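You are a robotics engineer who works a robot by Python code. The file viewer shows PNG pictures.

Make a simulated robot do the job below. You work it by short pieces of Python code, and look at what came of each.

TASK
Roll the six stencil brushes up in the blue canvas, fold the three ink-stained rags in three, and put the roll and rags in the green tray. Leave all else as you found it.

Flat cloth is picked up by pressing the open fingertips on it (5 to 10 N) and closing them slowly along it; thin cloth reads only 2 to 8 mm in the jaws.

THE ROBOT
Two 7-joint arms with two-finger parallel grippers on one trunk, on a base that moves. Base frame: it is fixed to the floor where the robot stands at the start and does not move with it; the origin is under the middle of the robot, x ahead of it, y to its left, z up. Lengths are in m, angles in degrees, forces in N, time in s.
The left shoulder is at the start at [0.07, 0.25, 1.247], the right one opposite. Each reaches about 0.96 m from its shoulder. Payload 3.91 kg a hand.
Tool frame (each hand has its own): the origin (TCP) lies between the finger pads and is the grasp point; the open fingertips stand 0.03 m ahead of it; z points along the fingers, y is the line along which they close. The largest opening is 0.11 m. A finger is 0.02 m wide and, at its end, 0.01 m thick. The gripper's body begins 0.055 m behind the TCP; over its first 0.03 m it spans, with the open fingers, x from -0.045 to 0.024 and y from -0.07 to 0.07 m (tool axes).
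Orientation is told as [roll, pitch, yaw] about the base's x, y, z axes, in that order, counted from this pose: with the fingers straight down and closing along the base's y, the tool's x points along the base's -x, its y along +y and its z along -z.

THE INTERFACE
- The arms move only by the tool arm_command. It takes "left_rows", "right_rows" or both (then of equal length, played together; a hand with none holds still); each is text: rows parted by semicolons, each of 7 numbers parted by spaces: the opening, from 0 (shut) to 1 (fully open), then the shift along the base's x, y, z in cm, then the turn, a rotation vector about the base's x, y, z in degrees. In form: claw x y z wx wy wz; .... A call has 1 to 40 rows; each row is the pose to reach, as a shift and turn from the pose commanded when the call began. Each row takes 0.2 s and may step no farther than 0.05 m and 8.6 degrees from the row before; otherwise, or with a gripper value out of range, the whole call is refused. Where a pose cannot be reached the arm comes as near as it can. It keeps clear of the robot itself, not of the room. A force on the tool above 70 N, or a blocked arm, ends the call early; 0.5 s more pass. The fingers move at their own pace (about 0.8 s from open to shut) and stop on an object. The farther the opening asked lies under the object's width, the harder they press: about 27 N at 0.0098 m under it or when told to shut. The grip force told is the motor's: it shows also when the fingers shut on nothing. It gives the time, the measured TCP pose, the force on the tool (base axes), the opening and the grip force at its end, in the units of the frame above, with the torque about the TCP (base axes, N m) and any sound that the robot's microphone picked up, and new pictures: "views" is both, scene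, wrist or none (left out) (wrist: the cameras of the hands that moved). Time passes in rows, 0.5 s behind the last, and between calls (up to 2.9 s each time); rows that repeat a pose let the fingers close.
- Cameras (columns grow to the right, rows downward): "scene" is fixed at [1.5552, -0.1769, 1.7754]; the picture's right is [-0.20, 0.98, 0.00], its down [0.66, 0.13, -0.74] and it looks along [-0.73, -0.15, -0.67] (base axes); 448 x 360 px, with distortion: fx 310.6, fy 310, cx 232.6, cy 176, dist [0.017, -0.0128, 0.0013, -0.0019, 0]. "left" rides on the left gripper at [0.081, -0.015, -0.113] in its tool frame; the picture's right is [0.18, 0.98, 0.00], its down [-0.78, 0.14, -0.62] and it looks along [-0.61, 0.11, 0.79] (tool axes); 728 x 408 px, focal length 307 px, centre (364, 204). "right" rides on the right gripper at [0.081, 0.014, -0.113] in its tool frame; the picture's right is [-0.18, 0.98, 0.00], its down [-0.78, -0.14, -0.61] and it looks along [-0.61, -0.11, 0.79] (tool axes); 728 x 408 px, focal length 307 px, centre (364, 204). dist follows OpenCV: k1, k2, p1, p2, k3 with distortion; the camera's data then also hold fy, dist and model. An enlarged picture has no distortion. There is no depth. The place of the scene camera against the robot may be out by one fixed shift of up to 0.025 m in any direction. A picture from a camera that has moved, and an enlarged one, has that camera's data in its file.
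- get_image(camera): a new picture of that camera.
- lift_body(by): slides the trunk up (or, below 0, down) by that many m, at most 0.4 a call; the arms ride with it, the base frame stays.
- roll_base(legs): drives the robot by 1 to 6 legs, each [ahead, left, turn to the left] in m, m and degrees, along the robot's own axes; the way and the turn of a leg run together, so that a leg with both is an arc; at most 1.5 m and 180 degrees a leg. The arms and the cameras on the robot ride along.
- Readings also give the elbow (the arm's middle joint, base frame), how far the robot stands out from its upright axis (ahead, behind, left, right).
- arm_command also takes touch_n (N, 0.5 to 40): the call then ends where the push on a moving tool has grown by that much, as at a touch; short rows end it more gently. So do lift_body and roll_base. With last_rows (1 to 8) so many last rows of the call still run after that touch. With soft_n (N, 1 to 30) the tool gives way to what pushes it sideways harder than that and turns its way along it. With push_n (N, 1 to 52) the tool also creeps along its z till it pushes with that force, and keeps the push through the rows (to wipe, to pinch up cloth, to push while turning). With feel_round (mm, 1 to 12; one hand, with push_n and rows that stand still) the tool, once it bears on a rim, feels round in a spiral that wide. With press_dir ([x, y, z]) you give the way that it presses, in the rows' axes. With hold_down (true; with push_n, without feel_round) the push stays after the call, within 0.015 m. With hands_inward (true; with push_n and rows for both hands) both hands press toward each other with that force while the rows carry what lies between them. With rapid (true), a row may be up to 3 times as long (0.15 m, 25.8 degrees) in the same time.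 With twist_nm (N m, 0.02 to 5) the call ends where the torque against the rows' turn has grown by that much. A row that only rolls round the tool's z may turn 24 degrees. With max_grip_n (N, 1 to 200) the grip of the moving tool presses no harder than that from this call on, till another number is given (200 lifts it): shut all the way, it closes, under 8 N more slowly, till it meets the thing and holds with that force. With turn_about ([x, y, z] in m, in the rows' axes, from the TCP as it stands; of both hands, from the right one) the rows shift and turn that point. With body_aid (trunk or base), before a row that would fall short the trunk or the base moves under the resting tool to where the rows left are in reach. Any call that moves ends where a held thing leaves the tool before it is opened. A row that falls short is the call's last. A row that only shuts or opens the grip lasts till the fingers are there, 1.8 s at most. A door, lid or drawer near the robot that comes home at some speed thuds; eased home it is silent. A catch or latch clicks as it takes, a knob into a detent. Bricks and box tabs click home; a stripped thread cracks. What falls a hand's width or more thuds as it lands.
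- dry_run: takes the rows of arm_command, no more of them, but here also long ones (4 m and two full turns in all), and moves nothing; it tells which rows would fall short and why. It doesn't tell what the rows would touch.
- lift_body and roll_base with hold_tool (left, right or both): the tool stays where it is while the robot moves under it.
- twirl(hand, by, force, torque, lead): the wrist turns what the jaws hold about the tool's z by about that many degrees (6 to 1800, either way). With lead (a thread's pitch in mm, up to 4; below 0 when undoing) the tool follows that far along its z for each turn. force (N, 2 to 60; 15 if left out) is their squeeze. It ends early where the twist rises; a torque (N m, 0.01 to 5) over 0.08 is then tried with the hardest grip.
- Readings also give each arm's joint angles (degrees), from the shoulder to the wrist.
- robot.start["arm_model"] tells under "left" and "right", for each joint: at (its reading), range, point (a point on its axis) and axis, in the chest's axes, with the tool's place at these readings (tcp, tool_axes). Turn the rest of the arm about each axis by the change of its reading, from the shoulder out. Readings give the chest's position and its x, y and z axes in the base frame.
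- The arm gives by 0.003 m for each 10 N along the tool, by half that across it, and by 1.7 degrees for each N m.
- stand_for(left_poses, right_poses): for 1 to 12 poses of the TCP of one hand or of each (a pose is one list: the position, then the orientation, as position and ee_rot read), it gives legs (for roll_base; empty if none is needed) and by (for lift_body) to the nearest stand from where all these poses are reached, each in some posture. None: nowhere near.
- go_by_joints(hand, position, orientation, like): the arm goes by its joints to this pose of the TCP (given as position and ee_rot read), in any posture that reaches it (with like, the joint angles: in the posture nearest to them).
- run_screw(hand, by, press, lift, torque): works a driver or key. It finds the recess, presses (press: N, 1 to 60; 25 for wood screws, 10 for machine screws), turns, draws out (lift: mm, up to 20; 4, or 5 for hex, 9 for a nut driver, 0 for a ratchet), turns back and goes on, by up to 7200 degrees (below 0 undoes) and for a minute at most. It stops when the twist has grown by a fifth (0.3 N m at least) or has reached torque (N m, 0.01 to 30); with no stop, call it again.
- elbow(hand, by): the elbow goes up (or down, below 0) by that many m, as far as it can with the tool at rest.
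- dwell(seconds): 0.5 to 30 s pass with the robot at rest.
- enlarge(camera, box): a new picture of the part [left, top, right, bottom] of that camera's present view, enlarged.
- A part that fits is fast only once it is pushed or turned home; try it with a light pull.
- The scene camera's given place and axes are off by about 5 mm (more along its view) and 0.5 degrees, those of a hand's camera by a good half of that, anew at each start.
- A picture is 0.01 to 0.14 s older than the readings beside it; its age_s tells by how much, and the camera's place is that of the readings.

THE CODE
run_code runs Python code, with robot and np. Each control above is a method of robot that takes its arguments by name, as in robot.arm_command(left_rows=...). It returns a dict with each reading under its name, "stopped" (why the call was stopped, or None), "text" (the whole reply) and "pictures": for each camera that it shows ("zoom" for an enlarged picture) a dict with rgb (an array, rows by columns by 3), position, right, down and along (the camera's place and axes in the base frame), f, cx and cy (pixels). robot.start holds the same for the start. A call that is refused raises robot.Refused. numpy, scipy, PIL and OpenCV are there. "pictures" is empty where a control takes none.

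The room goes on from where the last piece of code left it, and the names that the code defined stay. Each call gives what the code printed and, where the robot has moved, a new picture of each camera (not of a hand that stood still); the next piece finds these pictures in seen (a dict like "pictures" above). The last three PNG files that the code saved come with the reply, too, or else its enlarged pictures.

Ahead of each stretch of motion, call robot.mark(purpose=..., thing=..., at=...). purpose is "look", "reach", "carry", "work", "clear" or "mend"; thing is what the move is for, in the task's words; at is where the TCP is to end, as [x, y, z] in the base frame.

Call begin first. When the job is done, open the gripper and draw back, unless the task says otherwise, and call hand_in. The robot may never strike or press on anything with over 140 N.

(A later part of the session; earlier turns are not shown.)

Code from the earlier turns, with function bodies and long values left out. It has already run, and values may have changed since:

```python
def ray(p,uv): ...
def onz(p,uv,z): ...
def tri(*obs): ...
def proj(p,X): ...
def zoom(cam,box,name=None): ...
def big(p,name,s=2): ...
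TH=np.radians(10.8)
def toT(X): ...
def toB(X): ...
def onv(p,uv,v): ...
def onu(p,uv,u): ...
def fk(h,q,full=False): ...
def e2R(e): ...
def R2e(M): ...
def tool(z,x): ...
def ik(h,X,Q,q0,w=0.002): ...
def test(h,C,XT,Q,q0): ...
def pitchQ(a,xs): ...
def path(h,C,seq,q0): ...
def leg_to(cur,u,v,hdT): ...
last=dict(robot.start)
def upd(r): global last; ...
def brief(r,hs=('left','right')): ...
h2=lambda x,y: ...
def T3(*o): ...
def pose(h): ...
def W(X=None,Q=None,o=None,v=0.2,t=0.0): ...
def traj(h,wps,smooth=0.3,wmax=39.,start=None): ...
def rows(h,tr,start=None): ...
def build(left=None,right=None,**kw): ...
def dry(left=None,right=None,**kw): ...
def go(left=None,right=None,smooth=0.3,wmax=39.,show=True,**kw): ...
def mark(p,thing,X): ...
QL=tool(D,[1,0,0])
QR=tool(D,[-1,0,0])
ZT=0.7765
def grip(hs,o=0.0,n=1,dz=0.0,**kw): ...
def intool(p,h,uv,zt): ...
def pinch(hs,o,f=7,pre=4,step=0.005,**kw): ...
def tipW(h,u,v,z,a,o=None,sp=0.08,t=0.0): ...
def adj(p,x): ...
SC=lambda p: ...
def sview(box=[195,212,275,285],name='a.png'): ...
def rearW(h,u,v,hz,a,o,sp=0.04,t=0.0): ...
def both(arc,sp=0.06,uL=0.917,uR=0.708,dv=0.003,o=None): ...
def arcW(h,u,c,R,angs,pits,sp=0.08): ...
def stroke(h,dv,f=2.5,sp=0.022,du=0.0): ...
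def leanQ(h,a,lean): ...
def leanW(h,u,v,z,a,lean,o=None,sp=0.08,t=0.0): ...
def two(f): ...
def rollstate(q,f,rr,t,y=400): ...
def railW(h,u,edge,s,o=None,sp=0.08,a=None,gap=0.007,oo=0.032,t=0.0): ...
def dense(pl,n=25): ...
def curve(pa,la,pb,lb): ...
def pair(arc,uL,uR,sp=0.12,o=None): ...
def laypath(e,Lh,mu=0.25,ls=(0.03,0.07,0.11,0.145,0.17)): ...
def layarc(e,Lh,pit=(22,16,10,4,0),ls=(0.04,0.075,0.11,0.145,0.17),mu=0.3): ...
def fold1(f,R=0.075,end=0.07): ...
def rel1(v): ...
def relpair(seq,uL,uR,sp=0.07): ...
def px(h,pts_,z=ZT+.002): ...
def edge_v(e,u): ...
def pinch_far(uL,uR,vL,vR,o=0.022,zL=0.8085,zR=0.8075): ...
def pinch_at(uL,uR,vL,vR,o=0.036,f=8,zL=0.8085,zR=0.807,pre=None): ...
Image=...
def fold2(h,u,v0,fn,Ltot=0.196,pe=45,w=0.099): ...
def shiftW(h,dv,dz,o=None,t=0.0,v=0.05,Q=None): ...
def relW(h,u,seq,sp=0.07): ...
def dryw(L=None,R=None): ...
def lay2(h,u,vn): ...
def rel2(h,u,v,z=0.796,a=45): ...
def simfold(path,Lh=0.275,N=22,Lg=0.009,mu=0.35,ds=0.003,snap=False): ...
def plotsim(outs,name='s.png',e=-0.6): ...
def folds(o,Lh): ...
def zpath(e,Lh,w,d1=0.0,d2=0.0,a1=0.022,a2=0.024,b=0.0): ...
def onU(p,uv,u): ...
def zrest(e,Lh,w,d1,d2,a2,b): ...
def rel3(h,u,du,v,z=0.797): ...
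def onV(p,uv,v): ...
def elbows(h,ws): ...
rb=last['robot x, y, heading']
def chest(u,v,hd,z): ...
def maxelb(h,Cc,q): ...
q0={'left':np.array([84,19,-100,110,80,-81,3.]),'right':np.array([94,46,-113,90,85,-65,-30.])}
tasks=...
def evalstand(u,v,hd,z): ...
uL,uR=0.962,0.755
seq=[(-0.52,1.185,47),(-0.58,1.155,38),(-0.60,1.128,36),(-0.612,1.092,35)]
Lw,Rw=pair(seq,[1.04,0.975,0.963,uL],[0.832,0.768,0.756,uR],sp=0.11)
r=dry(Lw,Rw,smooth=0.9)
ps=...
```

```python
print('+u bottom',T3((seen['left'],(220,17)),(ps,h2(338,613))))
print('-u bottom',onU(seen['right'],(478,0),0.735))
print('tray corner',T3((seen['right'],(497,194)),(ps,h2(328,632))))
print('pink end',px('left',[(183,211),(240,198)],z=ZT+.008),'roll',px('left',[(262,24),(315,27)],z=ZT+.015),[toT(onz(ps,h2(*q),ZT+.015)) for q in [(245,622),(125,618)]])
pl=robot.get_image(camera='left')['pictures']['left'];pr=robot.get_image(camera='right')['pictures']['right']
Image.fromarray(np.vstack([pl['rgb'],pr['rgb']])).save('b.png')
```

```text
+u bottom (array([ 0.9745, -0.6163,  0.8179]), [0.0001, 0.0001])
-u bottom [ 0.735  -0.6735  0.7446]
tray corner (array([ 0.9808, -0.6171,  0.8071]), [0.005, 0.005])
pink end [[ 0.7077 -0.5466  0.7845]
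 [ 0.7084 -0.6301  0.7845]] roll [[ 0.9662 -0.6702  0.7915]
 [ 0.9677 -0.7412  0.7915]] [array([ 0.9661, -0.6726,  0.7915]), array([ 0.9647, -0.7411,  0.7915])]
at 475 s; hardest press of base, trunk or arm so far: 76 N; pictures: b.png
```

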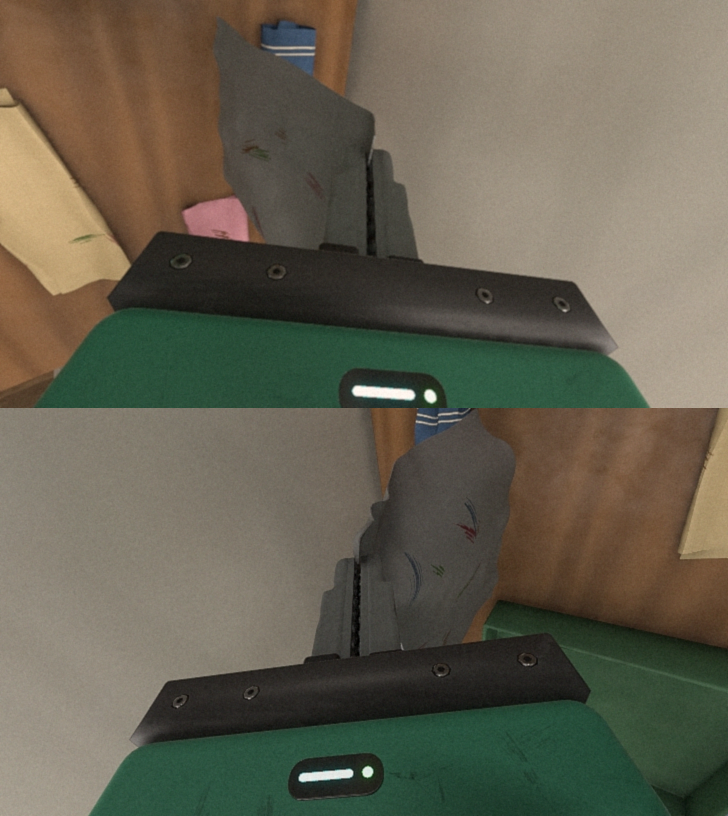

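```python
Z1=[(-0.601,1.057,35),(-0.534,1.032,30),(-0.484,0.998,25),(-0.443,0.956,20)]
Lw,Rw=pair(Z1,uL,uR,sp=0.08)
mark('work','ink-stained rag (grey)',(Lw[-1]['X']+Rw[-1]['X'])/2)
go(Lw,Rw,smooth=0.4);print(toT(last['left_elbow']))
ps=sview([165,215,245,295])
```

```text
t 478.4 stopped: None []
  left [ 0.962  -0.432   0.9846] rot [20.0, -0.1, -169.1] F [ 0.3 -0.3  0. ] open 0.0019 grip 16.1 q [ 121.   61. -115.  129.   84.  -75.  -22.]
  right [ 0.7547 -0.4326  0.9844] rot [-20.0, 0.1, 10.8] F [-0.4 -0.5  0.4] open 0.0019 grip 15.8 q [  90.   10.  -81.  108.   72. -101.    5.]
[ 1.2833 -0.1848  1.2068]
at 479 s; hardest press of base, trunk or arm so far: 76 N; pictures: scene, right, left, a.png
```

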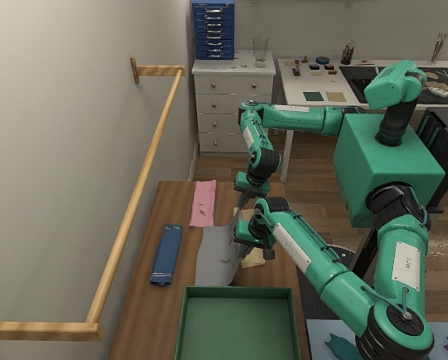

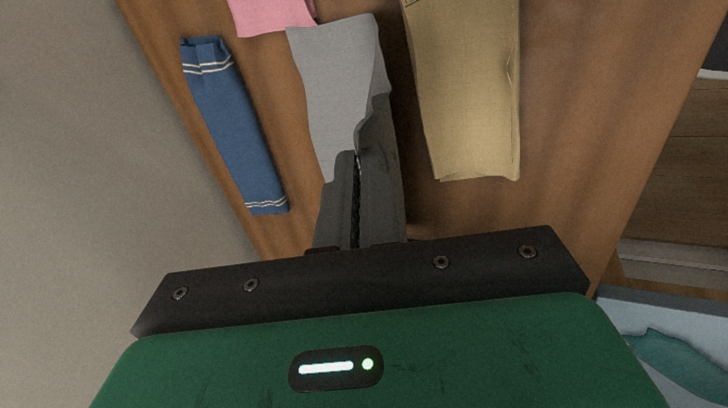

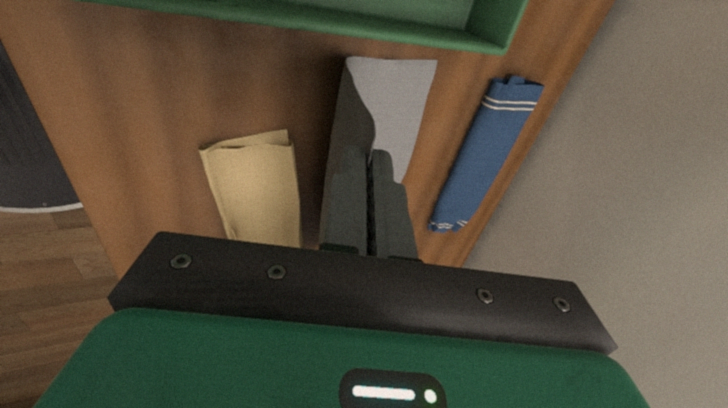

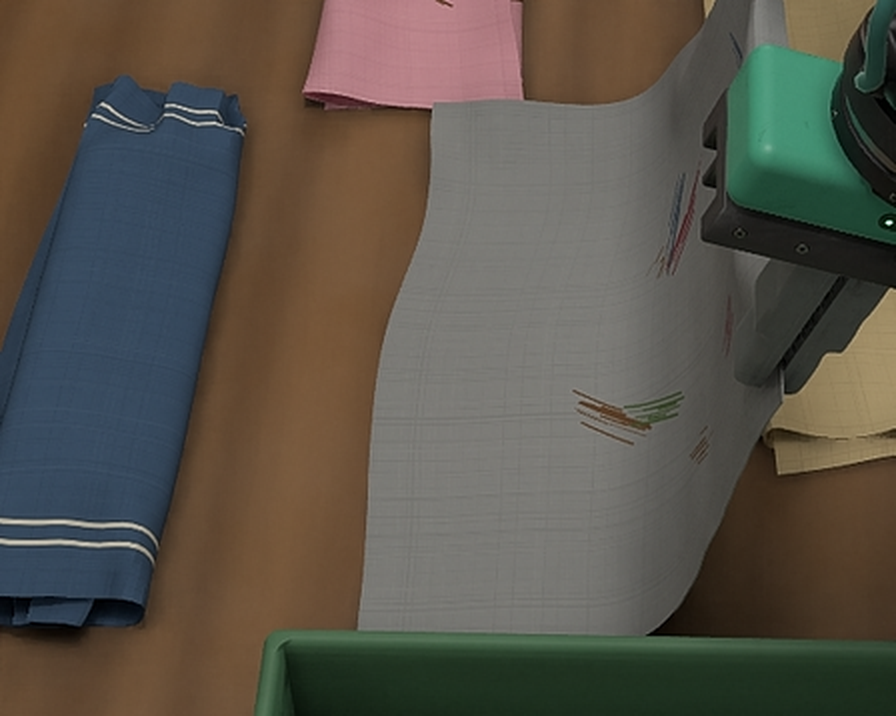

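```python
for q in [(433,103),(428,220),(383,340),(370,480),(358,628)]: print(toT(onz(ps,h2(*q),ZT+.002)))
print(px('left',[(437,60),(405,175)]),px('right',[(286,28),(310,130)]))
print('tray rim',px('left',[(505,52),(100,3)],z=0.843))
zr=zoom('right',[225,0,395,100],'b.png')
```

```text
[ 0.7067 -0.5851  0.7785]
[ 0.7709 -0.582   0.7785]
[ 0.8322 -0.5957  0.7785]
[ 0.8979 -0.5946  0.7785]
[ 0.9615 -0.5929  0.7785]
[[ 0.977  -0.5906  0.7785]
 [ 0.8262 -0.5954  0.7785]] [[ 0.7102 -0.5846  0.7785]
 [ 0.8232 -0.5935  0.7785]]
tray rim [[ 1.0043 -0.6161  0.843 ]
 [ 1.0003 -0.3156  0.843 ]]
at 479 s; hardest press of base, trunk or arm so far: 76 N; pictures: b.png
```

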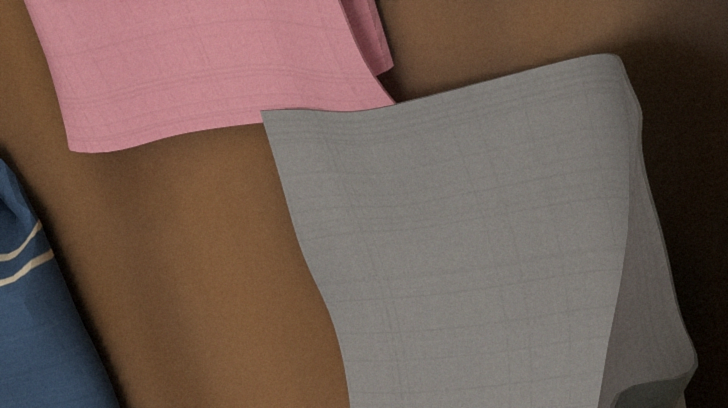

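```python
e=-0.590
Z2=[(e+0.076,0.939,18),(e+0.016,0.912,15),(e-0.013,0.867,12),(e-0.028,0.834,10)]
uL,uR=0.965,0.758
Lw,Rw=pair(Z2,uL,uR,sp=0.08)
r=dry(Lw,Rw,smooth=0.3)
if 'every row' in r['text']:
    mark('work','ink-stained rag (grey)',(Lw[-1]['X']+Rw[-1]['X'])/2)
    go(Lw,Rw,smooth=0.3);ps=sview([165,215,245,295])
```

```text
17 rows: every row is in reach
t 482.3 stopped: None []
  left [ 0.9651 -0.6129  0.863 ] rot [10.2, -0.1, -169.7] F [ 0.5 -0.4  0.1] open 0.0019 grip 16.2 q [ 102.   42. -116.   89.   92.  -65.  -44.]
  right [ 0.7584 -0.6128  0.8628] rot [-9.9, -0.2, 10.7] F [-0.4 -0.5  0.6] open 0.0019 grip 16.1 q [ 82.   4. -85.  69.  72. -86. -25.]
at 482 s; hardest press of base, trunk or arm so far: 76 N; pictures: scene, right, left, a.png
```

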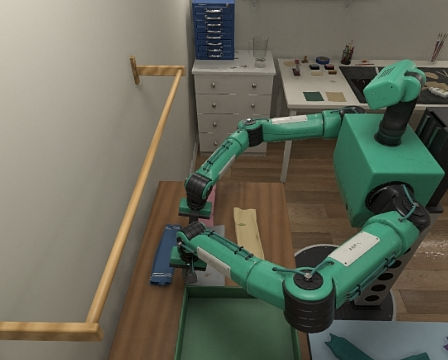

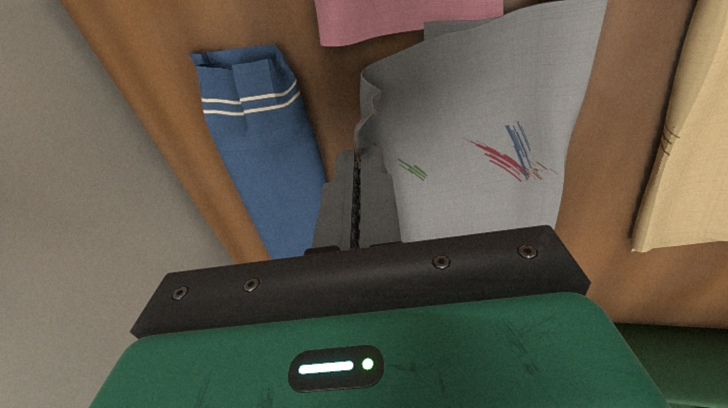

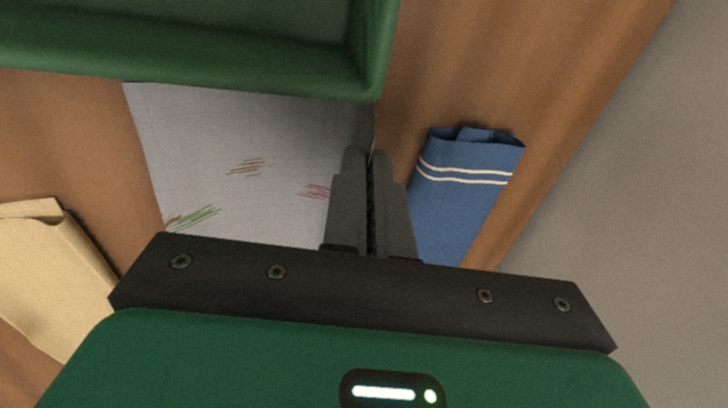

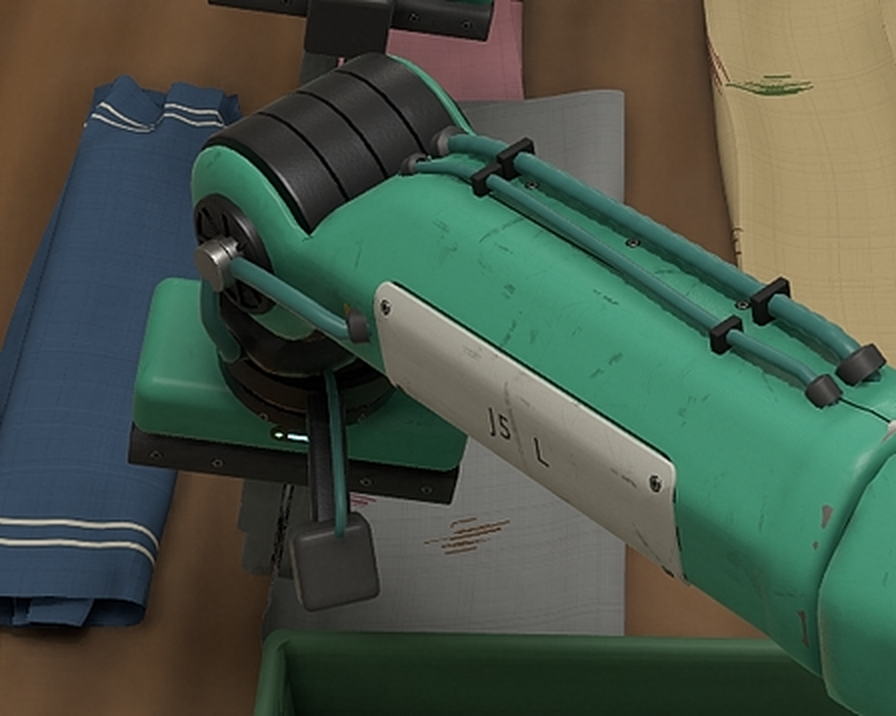

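```python
print(px('left',[(122,82),(163,220)],z=ZT+.006),px('right',[(607,1),(568,150),(556,226)],z=ZT+.006),px('right',[(424,23)],z=ZT+0.006))
print([toT(onz(ps,h2(*q),ZT+.006)) for q in [(623,92),(623,200),(624,550),(624,632)]])
```

```text
[[ 0.9754 -0.4917  0.7825]
 [ 0.8757 -0.491   0.7825]] [[ 0.7125 -0.4998  0.7825]
 [ 0.7919 -0.5003  0.7825]
 [ 0.8574 -0.4955  0.7825]] [[ 0.7083 -0.5839  0.7825]]
[array([ 0.7022, -0.4996,  0.7825]), array([ 0.762 , -0.4977,  0.7825]), array([ 0.9294, -0.492 ,  0.7825]), array([ 0.9638, -0.491 ,  0.7825])]
at 482 s; hardest press of base, trunk or arm so far: 76 N; pictures: none, as the robot has not moved
```

```python
def z3(f,d): return [(f-0.093,0.846,18),(f-0.055,0.842,29),(f-0.028,0.822,37),(f-d,0.797,41)]
Lw=[tipW('left',uL,*a,sp=0.07) for a in z3(-0.491,0.017)];Rw=[tipW('right',uR,*a,sp=0.07) for a in z3(-0.499,0.014)]
mark('work','ink-stained rag (grey)',(Lw[-1]['X']+Rw[-1]['X'])/2)
go(Lw,Rw,smooth=0.3);ps=sview([165,215,245,295])
```

```text
t 485.9 stopped: None []
  left [ 0.9646 -0.4882  0.8203] rot [40.6, 0.1, -169.0] F [ 0.8 -0.5  0.2] open 0.0019 grip 16.1 q [  96.   58. -123.  126.   30.  -59.    2.]
  right [ 0.7577 -0.4941  0.82  ] rot [-40.9, 0.0, 10.8] F [-0.5 -0.6  0.7] open 0.0019 grip 16.6 q [  78.   10. -100.  104.   35.  -88.   10.]
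at 486 s; hardest press of base, trunk or arm so far: 76 N; pictures: scene, right, left, a.png
```

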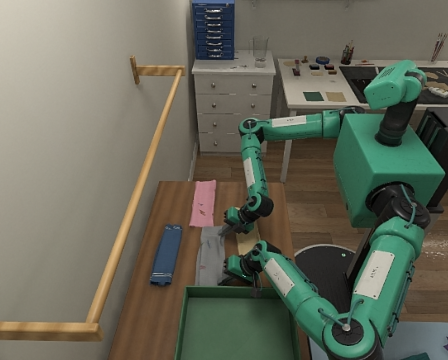

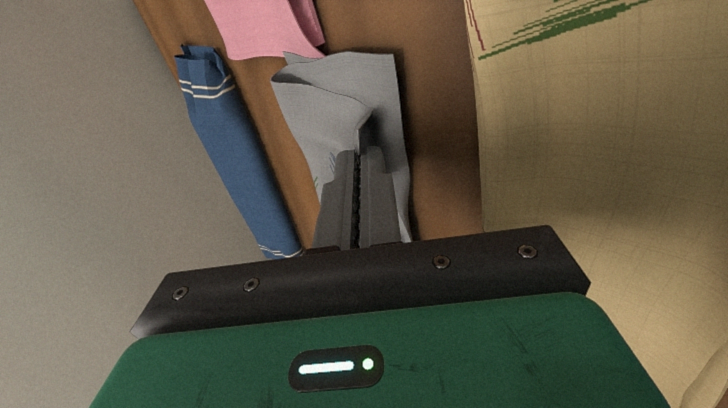

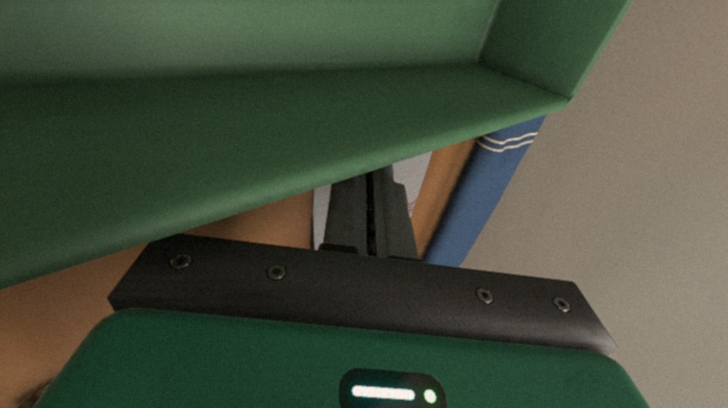

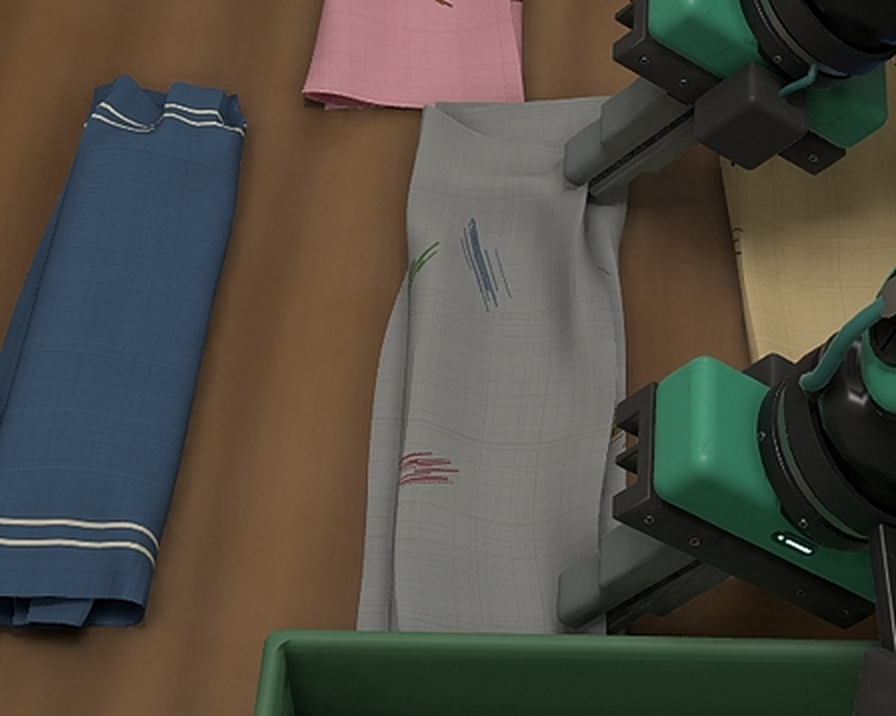

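```python
for q in [(92,100),(243,110),(55,220),(228,230),(170,500),(148,600)]: print(toT(onz(ps,h2(*q),ZT+.016)))
tasks={'roll':((0.945,0.742),(-0.703,0.78,0)),'rollUp':((0.945,0.742),(-0.703,0.88,0)),'grey':((0.945,0.74),(-0.545,0.78,0)),'yel':((0.845,0.64),(-0.405,0.78,0)),'yelUp':((0.845,0.64),(-0.405,0.93,0)),'pink':((0.68,0.475),(-0.595,0.78,0)),'pinkUp':((0.68,0.475),(-0.595,0.9,0)),
 'trayF':((1.262,1.058),(-0.56,0.79,0)),'trayFUp':((1.262,1.058),(-0.56,0.9,0)),'trayN':((1.262,1.055),(-0.35,0.79,0)),'trayUp':((1.262,1.055),(-0.36,0.92,0))}
for u in (0.69,0.72,0.75):
    for v in (0.0,0.02):
        for hd in (8,13,18):
            print(u,v,hd,evalstand(u,v,hd,1.11))
```

```text
[ 0.7187 -0.735   0.7925]
[ 0.7232 -0.6672  0.7925]
[ 0.7838 -0.7395  0.7925]
[ 0.7878 -0.665   0.7925]
[ 0.9164 -0.6701  0.7925]
[ 0.9589 -0.672   0.7925]
0.69 0.0 8 (np.float64(1.349), ['trayFr', 'trayFUpr', 'trayNr', 'trayUpr'])
0.69 0.0 13 (np.float64(1.351), ['trayFr', 'trayFUpr', 'trayNr'])
0.69 0.0 18 (np.float64(1.35), [])
0.69 0.02 8 (np.float64(1.349), ['trayFr', 'trayFUpr', 'trayNr', 'trayUpr'])
0.69 0.02 13 (np.float64(1.351), ['trayFr', 'trayFUpr'])
0.69 0.02 18 (np.float64(1.349), [])
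0.72 0.0 8 (np.float64(1.379), ['trayFr', 'trayFUpr', 'trayNr', 'trayUpr'])
0.72 0.0 13 (np.float64(1.381), [])
0.72 0.0 18 (np.float64(1.38), [])
0.72 0.02 8 (np.float64(1.379), ['trayFr', 'trayFUpr', 'trayNr', 'trayUpr'])
0.72 0.02 13 (np.float64(1.38), [])
0.72 0.02 18 (np.float64(1.378), [])
0.75 0.0 8 (np.float64(1.409), [])
0.75 0.0 13 (np.float64(1.411), [])
0.75 0.0 18 (np.float64(1.409), [])
0.75 0.02 8 (np.float64(1.409), [])
0.75 0.02 13 (np.float64(1.41), [])
0.75 0.02 18 (np.float64(1.407), ['pinkl', 'pinkUpl'])
at 486 s; hardest press of base, trunk or arm so far: 76 N; pictures: none, as the robot has not moved
```

```python
def rel3(h,u,du,v,z=0.797,a=41):
    return [tipW(h,u+du,v+0.001,z+0.001,a,o=0.0,t=0.5),tipW(h,u+du,v-0.001,z+0.007,a,o=0.014,t=0.55),tipW(h,u+du,v+0.013,z+0.015,a-2,o=0.016,t=0.35),tipW(h,u+du,v+0.028,z+0.038,a-8,o=0.026,t=0.4)]
Lw=rel3('left',uL,0.0,-0.508)+[tipW('left',0.955,-0.52,0.868,20,o=0.05,sp=0.12),tipW('left',0.945,-0.60,0.875,5,o=0.08,sp=0.12)]
Rw=rel3('right',uR,-0.013,-0.513)+[tipW('right',0.744,-0.52,0.868,20,o=0.05,sp=0.12),tipW('right',0.742,-0.60,0.875,5,o=0.08,sp=0.12)]
r=dry(Lw,Rw)
if 'every row' in r['text']:
    mark('clear','ink-stained rag (grey)',(Lw[-1]['X']+Rw[-1]['X'])/2)
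    go(Lw,Rw)
    mark('reach','the roll',[0.843,-0.703,0.81])
    leg=leg_to(last['robot x, y, heading'],0.70,0.012,-73);print(leg)
    r=upd(robot.roll_base(legs=[leg],hold_tool='both'));print(r['text']);print(toT(last['left_elbow']),pose('left')[0],pose('right')[0])
    ps=sview([140,205,240,295])
```

```text
17 rows: every row is in reach
t 489.9 stopped: None []
  left [ 0.9448 -0.5976  0.9053] rot [5.3, 0.1, -169.3] F [ 0.3 -0.4 -0.1] open 0.0806 grip 0.1 q [ 106.   40. -116.   90.   98.  -72.  -44.]
  right [ 0.7425 -0.597   0.9049] rot [-4.8, -0.1, 10.9] F [-0.3 -0.7  0.4] open 0.0809 grip 0.1 q [ 84.   6. -82.  71.  77. -93. -26.]
[0.05549401271958396, 0.0028965574806838154, 17.099999999999994]
time: 493.3
left_position: [1.0466, -0.4055, 0.9048]
left_ee_rot: [5.2, 0.2, -168.3]
left_force: [0.5, -0.3, -0.3]
left_torque: [0.02, 0.08, 0.01]
left_opening: 0.0806
left_gripper_force: 0.0
left_joint angles: [103.1, 18.9, -111.0, 84.4, 100.2, -71.4, -44.4]
left_elbow: [1.218, -0.072, 1.188]
right_position: [0.848, -0.4457, 0.9049]
right_ee_rot: [-5.0, 0.2, 11.6]
right_force: [0.1, -0.8, 0.2]
right_torque: [0.11, 0.01, -0.01]
right_opening: 0.0809
right_gripper_force: 0.0
right_joint angles: [81.2, 34.9, -80.0, 101.3, 78.6, -95.6, -8.1]
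right_elbow: [0.4749, -0.4309, 1.059]
trunk travel left (down, up): [-0.543, 0.397]
robot x, y, heading: [0.6864, 0.1479, -61.5]
stands out: [0.71, 0.29, 0.44, 0.54]
chest position: [0.6889, 0.1422, 1.1077]
chest axes: [[0.4785, -0.8781, -0.0047], [0.8781, 0.4785, 0.0005], [0.0018, -0.0044, 1.0]]
hardest press of base, trunk or arm so far: 76 N
stops so far: 2
[ 1.1829 -0.299   1.188 ] [ 0.9521 -0.5944  0.9048] [ 0.7495 -0.5967  0.9049]
at 493 s; hardest press of base, trunk or arm so far: 76 N; pictures: scene, right, left, a.png
```

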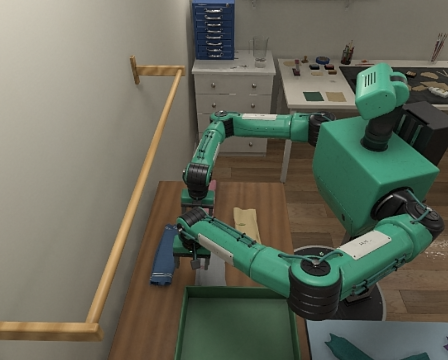

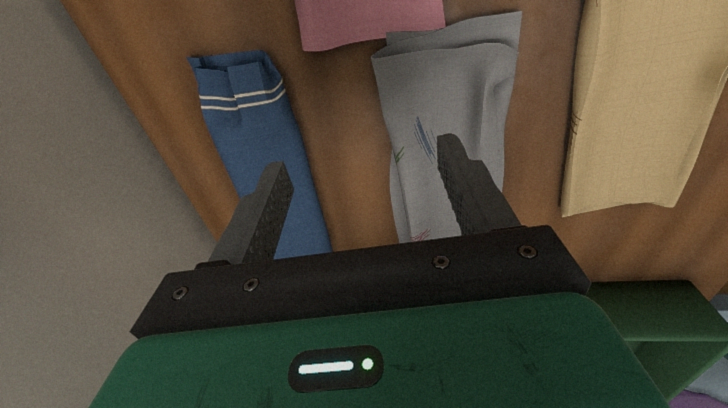

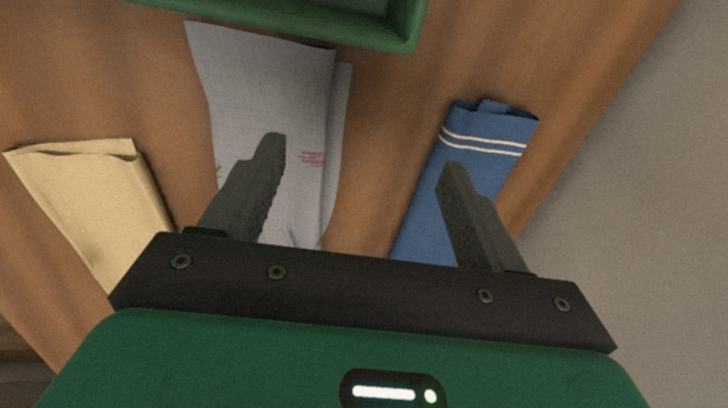

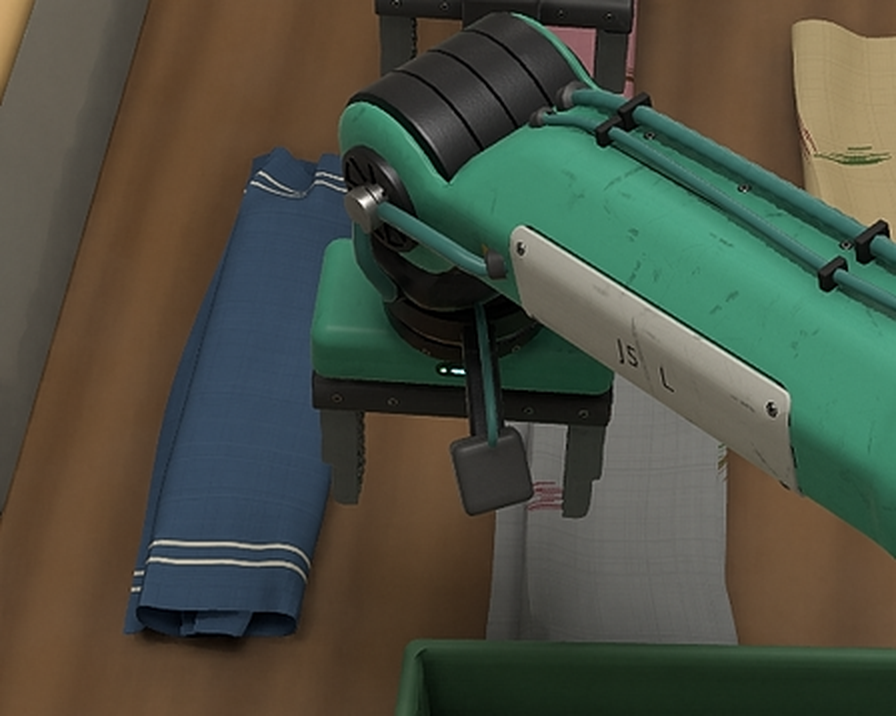

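```python
print('roll +u',px('left',[(453,101),(538,120),(440,135),(525,150),(390,255)],z=ZT+.014).round(4))
print('roll -u',px('right',[(190,58),(270,54),(201,105),(286,90),(331,250)],z=ZT+.014).round(4))
print('scene',[toT(onz(ps,h2(*q),ZT+.012)).round(4) for q in [(137,615),(302,618),(124,634),(132,580),(312,560),(252,160),(245,190)]])
print('grey',px('left',[(184,21),(335,50),(353,63)],z=ZT+.006).round(3),px('right',[(521,12),(371,56),(387,33),(517,50)],z=ZT+.006).round(3))
pt=sview([165,275,315,360],'b.png')
zl=zoom('left',[420,80,560,180],'c.png');zr=zoom('right',[170,35,310,135],'a.png')
```

```text
roll +u [[ 0.9661 -0.6724  0.7905]
 [ 0.9627 -0.7494  0.7905]
 [ 0.9376 -0.6722  0.7905]
 [ 0.9354 -0.753   0.7905]
 [ 0.7916 -0.6663  0.7905]]
roll -u [[ 0.7007 -0.7244  0.7905]
 [ 0.7068 -0.6651  0.7905]
 [ 0.7341 -0.7337  0.7905]
 [ 0.7322 -0.6619  0.7905]
 [ 0.9051 -0.6684  0.7905]]
scene [array([ 0.9586, -0.7429,  0.7885]), array([ 0.9589, -0.672 ,  0.7885]), array([ 0.9675, -0.7467,  0.7885]), array([ 0.9422, -0.7485,  0.7885]), array([ 0.9314, -0.6719,  0.7885]), array([ 0.7096, -0.7366,  0.7885]), array([ 0.7287, -0.7368,  0.7885])]
grey [[ 0.984 -0.483  0.782]
 [ 0.984 -0.579  0.782]
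 [ 0.978 -0.593  0.782]] [[ 0.709 -0.499  0.782]
 [ 0.72  -0.597  0.782]
 [ 0.708 -0.584  0.782]
 [ 0.731 -0.499  0.782]]
at 493 s; hardest press of base, trunk or arm so far: 76 N; pictures: b.png, c.png, a.png
```

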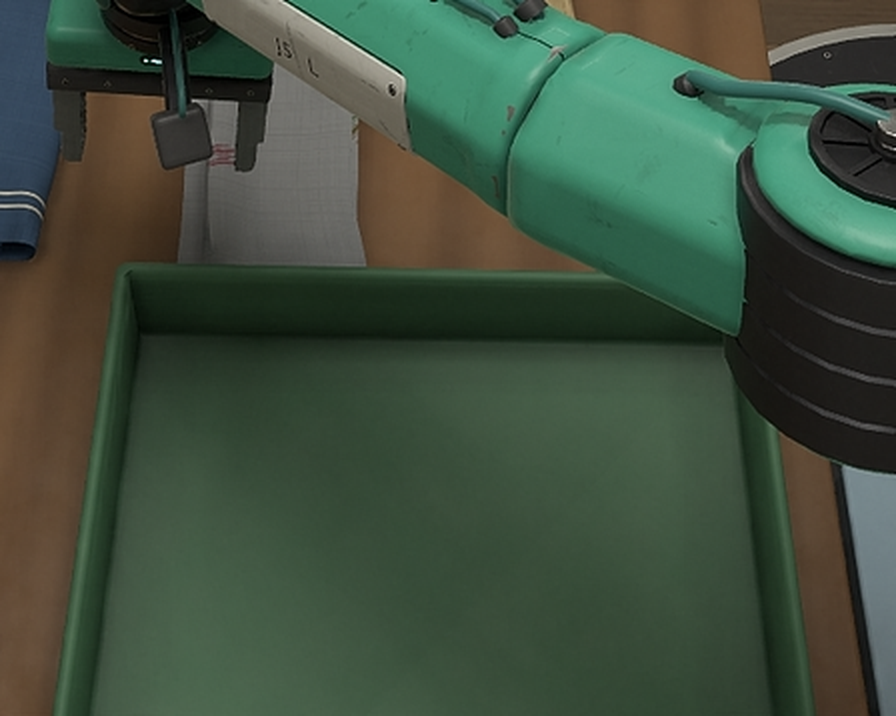

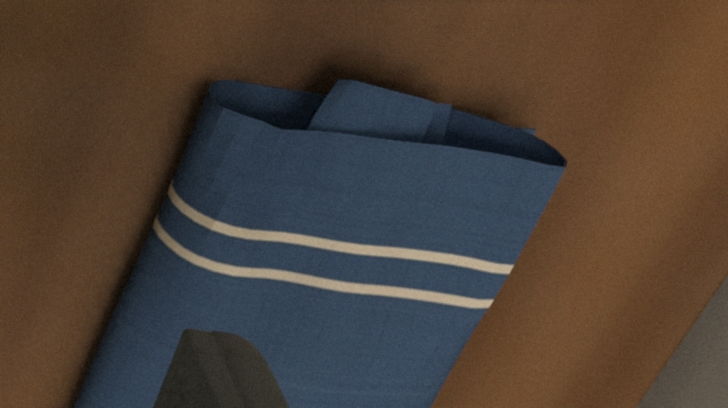

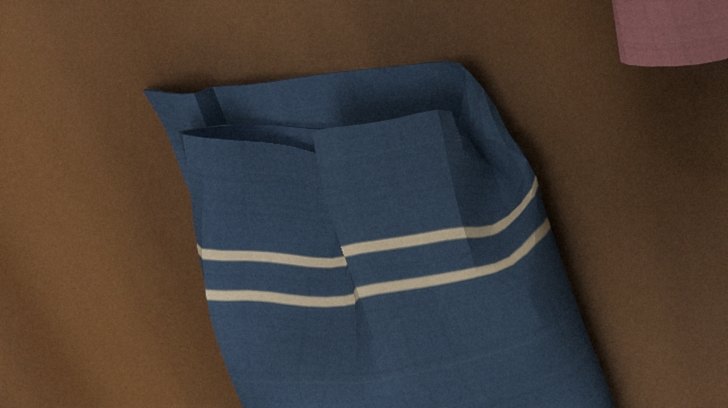

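```python
print('tray floor',[toT(onz(pt,h2(*q),ZT+.005)).round(3) for q in [(137,334),(725,343),(92,710),(768,710)]])
Lw=[W([0.943,-0.685,0.885],QL,0.096,v=0.12),W([0.941,-0.711,0.855],v=0.08),W([0.941,-0.711,0.814],v=0.06)]
Rw=[W([0.733,-0.678,0.885],QR,0.094,v=0.12),W([0.730,-0.699,0.855],v=0.08),W([0.730,-0.699,0.813],v=0.06)]
r=dry(Lw,Rw)
if 'every row' in r['text']:
    mark('reach','the roll',[0.836,-0.705,0.81]);go(Lw,Rw)
```

```text
tray floor [array([ 1.007, -0.611,  0.782]), array([ 1.007, -0.285,  0.782]), array([ 1.195, -0.61 ,  0.782]), array([ 1.19 , -0.286,  0.782])]
12 rows: every row is in reach
t 496.7 stopped: None []
  left [ 0.9424 -0.7102  0.8134] rot [0.1, 0.1, -169.2] F [ 0.8 -0.1  0. ] open 0.095 grip 0.1 q [  88.   -1. -109.   40.  103.  -76.  -68.]
  right [ 0.7309 -0.6984  0.8128] rot [0.2, -0.2, 10.8] F [-0.2 -0.7  0.3] open 0.095 grip 0.1 q [ 76.  31. -82.  78.  78. -88. -27.]
at 497 s; hardest press of base, trunk or arm so far: 76 N; pictures: scene, right, left
```

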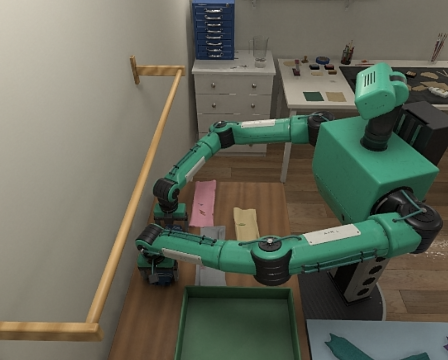

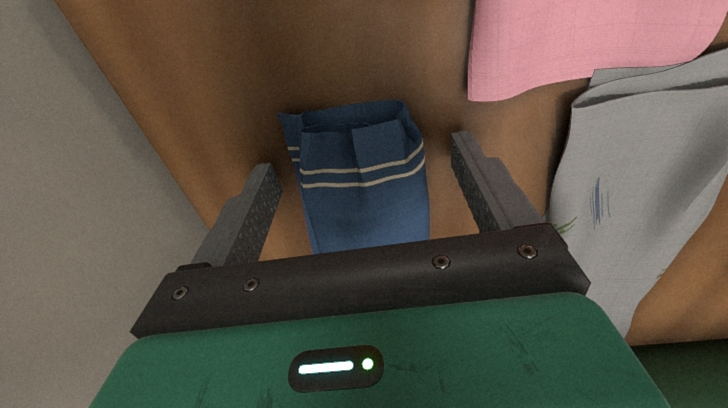

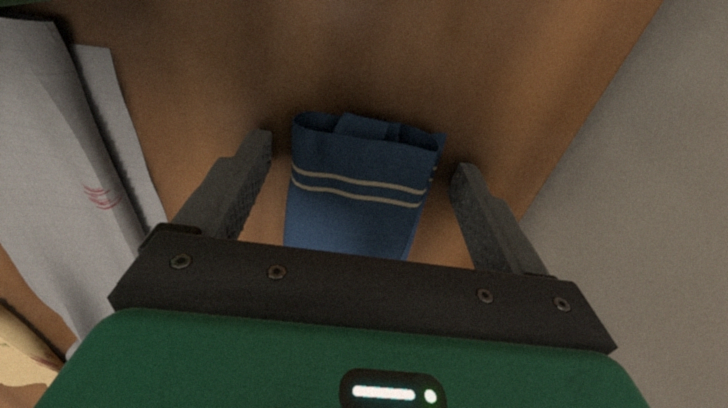

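```python
mark('reach','the roll',[0.836,-0.705,0.807])
w={}
for h in ('left','right'):
    X,Q=pose(h);w[h]=[(X,Q,0.095)]*4+[(X,Q,0.095*(1-k/8)) for k in range(1,9)]+[(X,Q,0)]*3
go(**w,push_n=2,max_grip_n=200)
```

```text
t 507.1 stopped: None []
  left [ 0.9423 -0.7106  0.8084] rot [0.0, 0.1, -169.3] F [-1.   0.5  2.6] open 0.0072 grip 14.4 q [  87.   -1. -108.   39.  102.  -76.  -68.]
  right [ 0.7315 -0.6977  0.8056] rot [0.1, -0.1, 10.9] F [ 0.8 -0.5  2.7] open 0.0065 grip 15.3 q [ 75.  31. -82.  77.  77. -87. -27.]
    left off by 0.005
    right off by 0.0073
at 507 s; hardest press of base, trunk or arm so far: 76 N; pictures: scene, right, left
```

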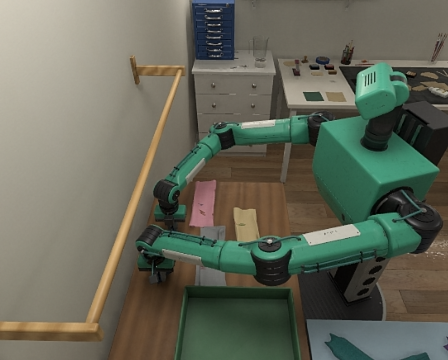

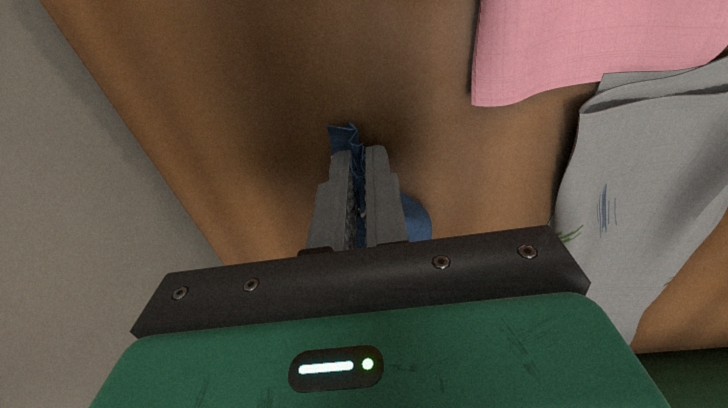

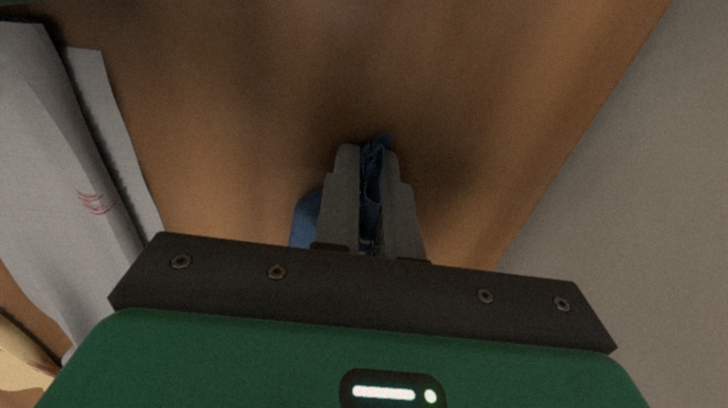

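```python
mark('carry','the roll',[0.836,-0.69,0.90])
Lw=[W([0.9423,-0.7106,0.8105],QL,0.0,t=0.5),W([0.9405,-0.709,0.84],v=0.035),W([0.9395,-0.70,0.875],v=0.05)]
Rw=[W([0.7315,-0.6977,0.808],QR,0.0,t=0.5),W([0.7335,-0.6985,0.8375],v=0.035),W([0.7345,-0.697,0.8725],v=0.05)]
go(Lw,Rw)
ps=sview([125,205,225,295])
```

```text
t 510.0 stopped: None []
  left [ 0.939  -0.6994  0.8748] rot [0.0, 0.1, -169.3] F [ 0.3 -0.1 -0.7] open 0.0072 grip 13.3 q [  93.    2. -105.   48.  102.  -81.  -64.]
  right [ 0.7343 -0.6976  0.8721] rot [0.2, 0.0, 10.9] F [-0.2 -0.4  0.1] open 0.0065 grip 15.2 q [ 79.  31. -79.  79.  80. -94. -26.]
at 510 s; hardest press of base, trunk or arm so far: 76 N; pictures: scene, right, left, a.png
```

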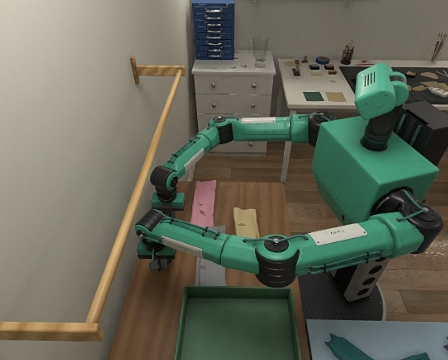

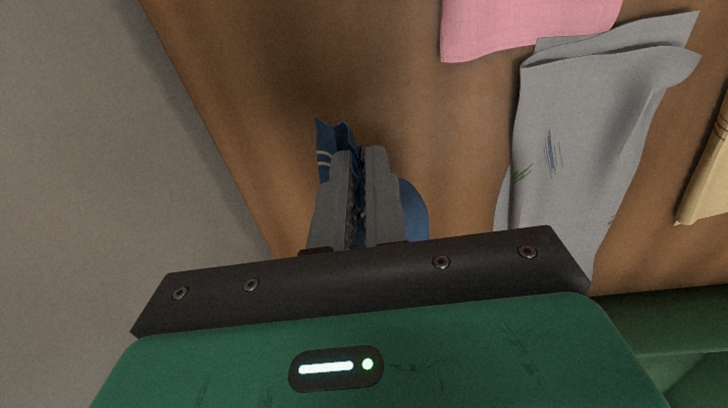

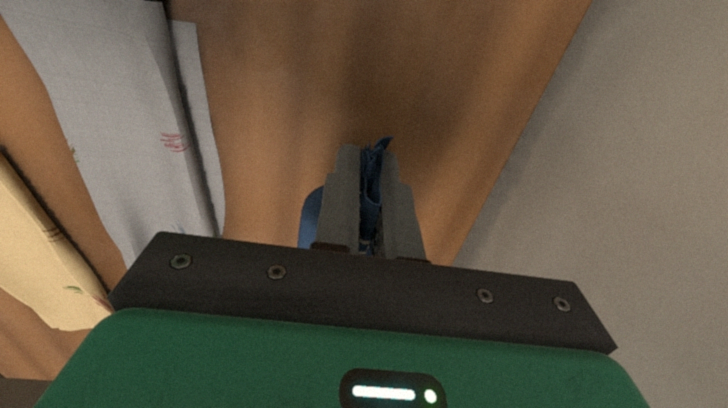

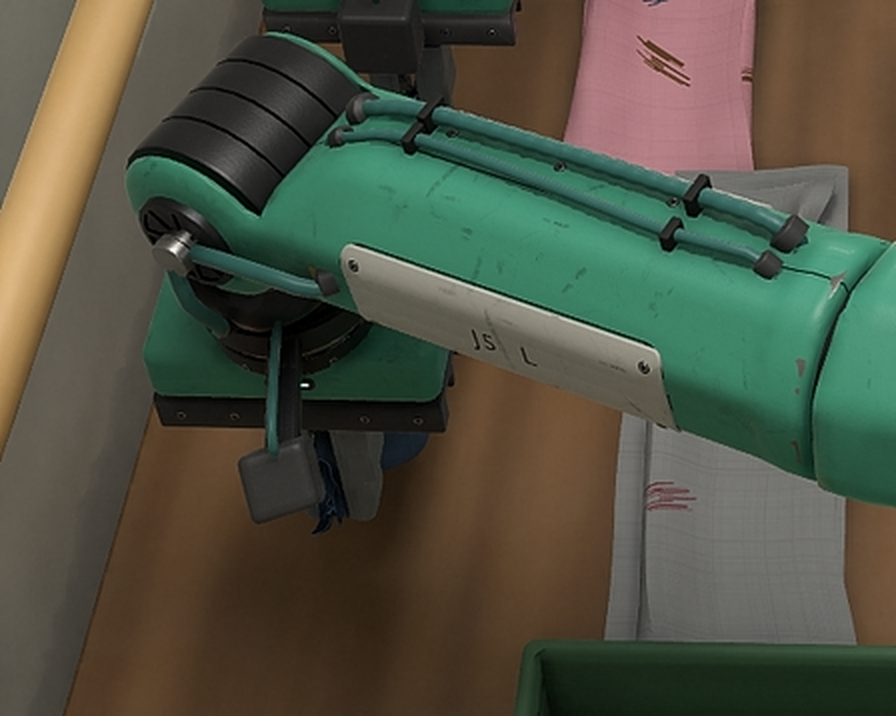

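```python
def carry(pts,dz=-0.0025,sp=None):
    Lw=[];Rw=[]
    for k,(uc,v,z,s_,half) in enumerate(pts):
        Lw.append(W([uc+half,v,z],v=s_));Rw.append(W([uc-half,v,z+dz],v=s_))
    return Lw,Rw
Lw,Rw=carry([(0.845,-0.665,0.93,0.08,0.1025),(0.93,-0.615,0.95,0.12,0.1025),(1.11,-0.572,0.95,0.14,0.1025),(1.154,-0.571,0.925,0.09,0.1025),(1.154,-0.57,0.85,0.07,0.1025)])
r=dry(Lw,Rw,smooth=0.5)
if 'every row' in r['text']:
    mark('carry','the roll',[1.154,-0.563,0.815])
    go(Lw,Rw,smooth=0.5);print(toT(last['left_elbow']),toT(last['right_elbow']));pt=sview([150,255,300,360])
```

```text
26 rows: every row is in reach
t 516.3 stopped: None []
  left [ 1.2569 -0.5705  0.8499] rot [-0.1, -0.1, -169.3] F [ 0.4 -0.1 -1. ] open 0.0072 grip 13.9 q [  95.   39. -110.   67.  100.  -76.  -82.]
  right [ 1.0515 -0.5691  0.8472] rot [0.0, 0.0, 10.9] F [-0.4 -0.4 -0.3] open 0.0065 grip 15.7 q [ 80. -11. -84.  50.  78. -90. -13.]
[ 1.2868 -0.2068  1.1289] [ 0.6911 -0.4649  1.046 ]
at 516 s; hardest press of base, trunk or arm so far: 76 N; pictures: scene, right, left, a.png
```

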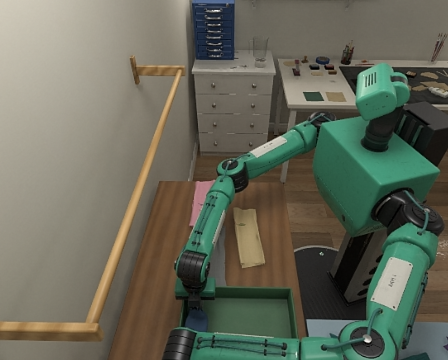

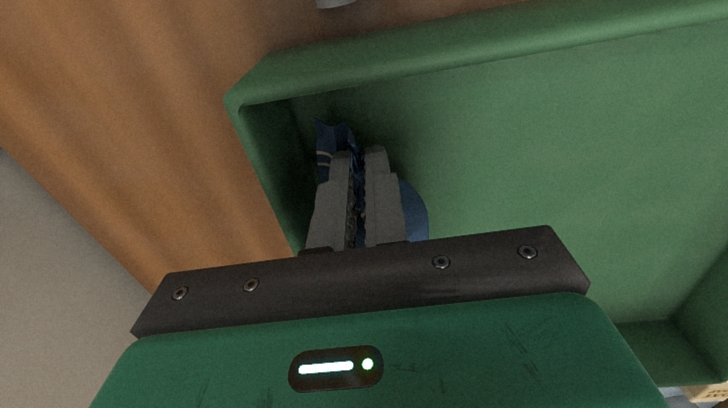

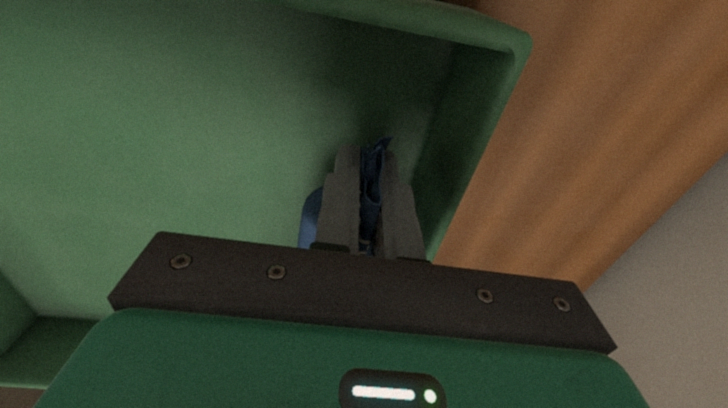

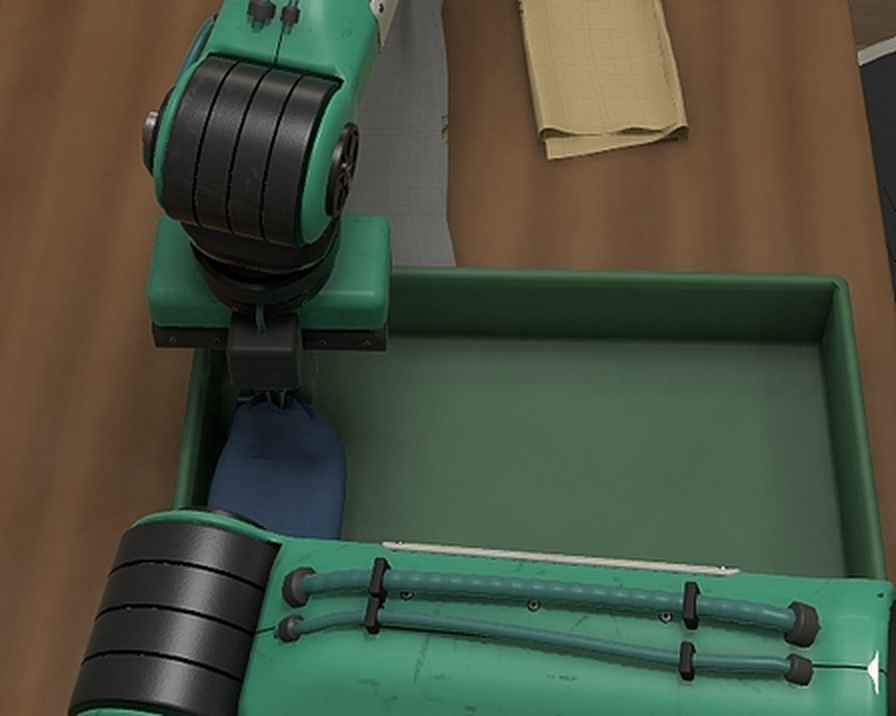

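```python
Lw,Rw=carry([(1.154,-0.566,0.825,0.03,0.1025),(1.154,-0.564,0.811,0.02,0.1025)])
go(Lw,Rw,touch_n=3,smooth=0.2)
```

```text
t 519.0 stopped: stopped in row 9 (left hand): the force on the tool changed by as much as was asked; the commanded pose now lies on the row's line, as far along as the tool got []
  left [ 1.2564 -0.5644  0.8147] rot [-0.1, -0.1, -169.3] F [ 1.  -0.6  0.9] open 0.0072 grip 14.2 q [  92.   40. -109.   68.   98.  -74.  -81.]
  right [ 1.0511 -0.5646  0.8128] rot [0.0, 0.0, 10.9] F [-0.3 -0.7  0.5] open 0.0065 grip 15.5 q [ 78. -11. -85.  49.  76. -87. -13.]
    right off by 0.0044
at 519 s; hardest press of base, trunk or arm so far: 76 N; pictures: scene, right, left
```

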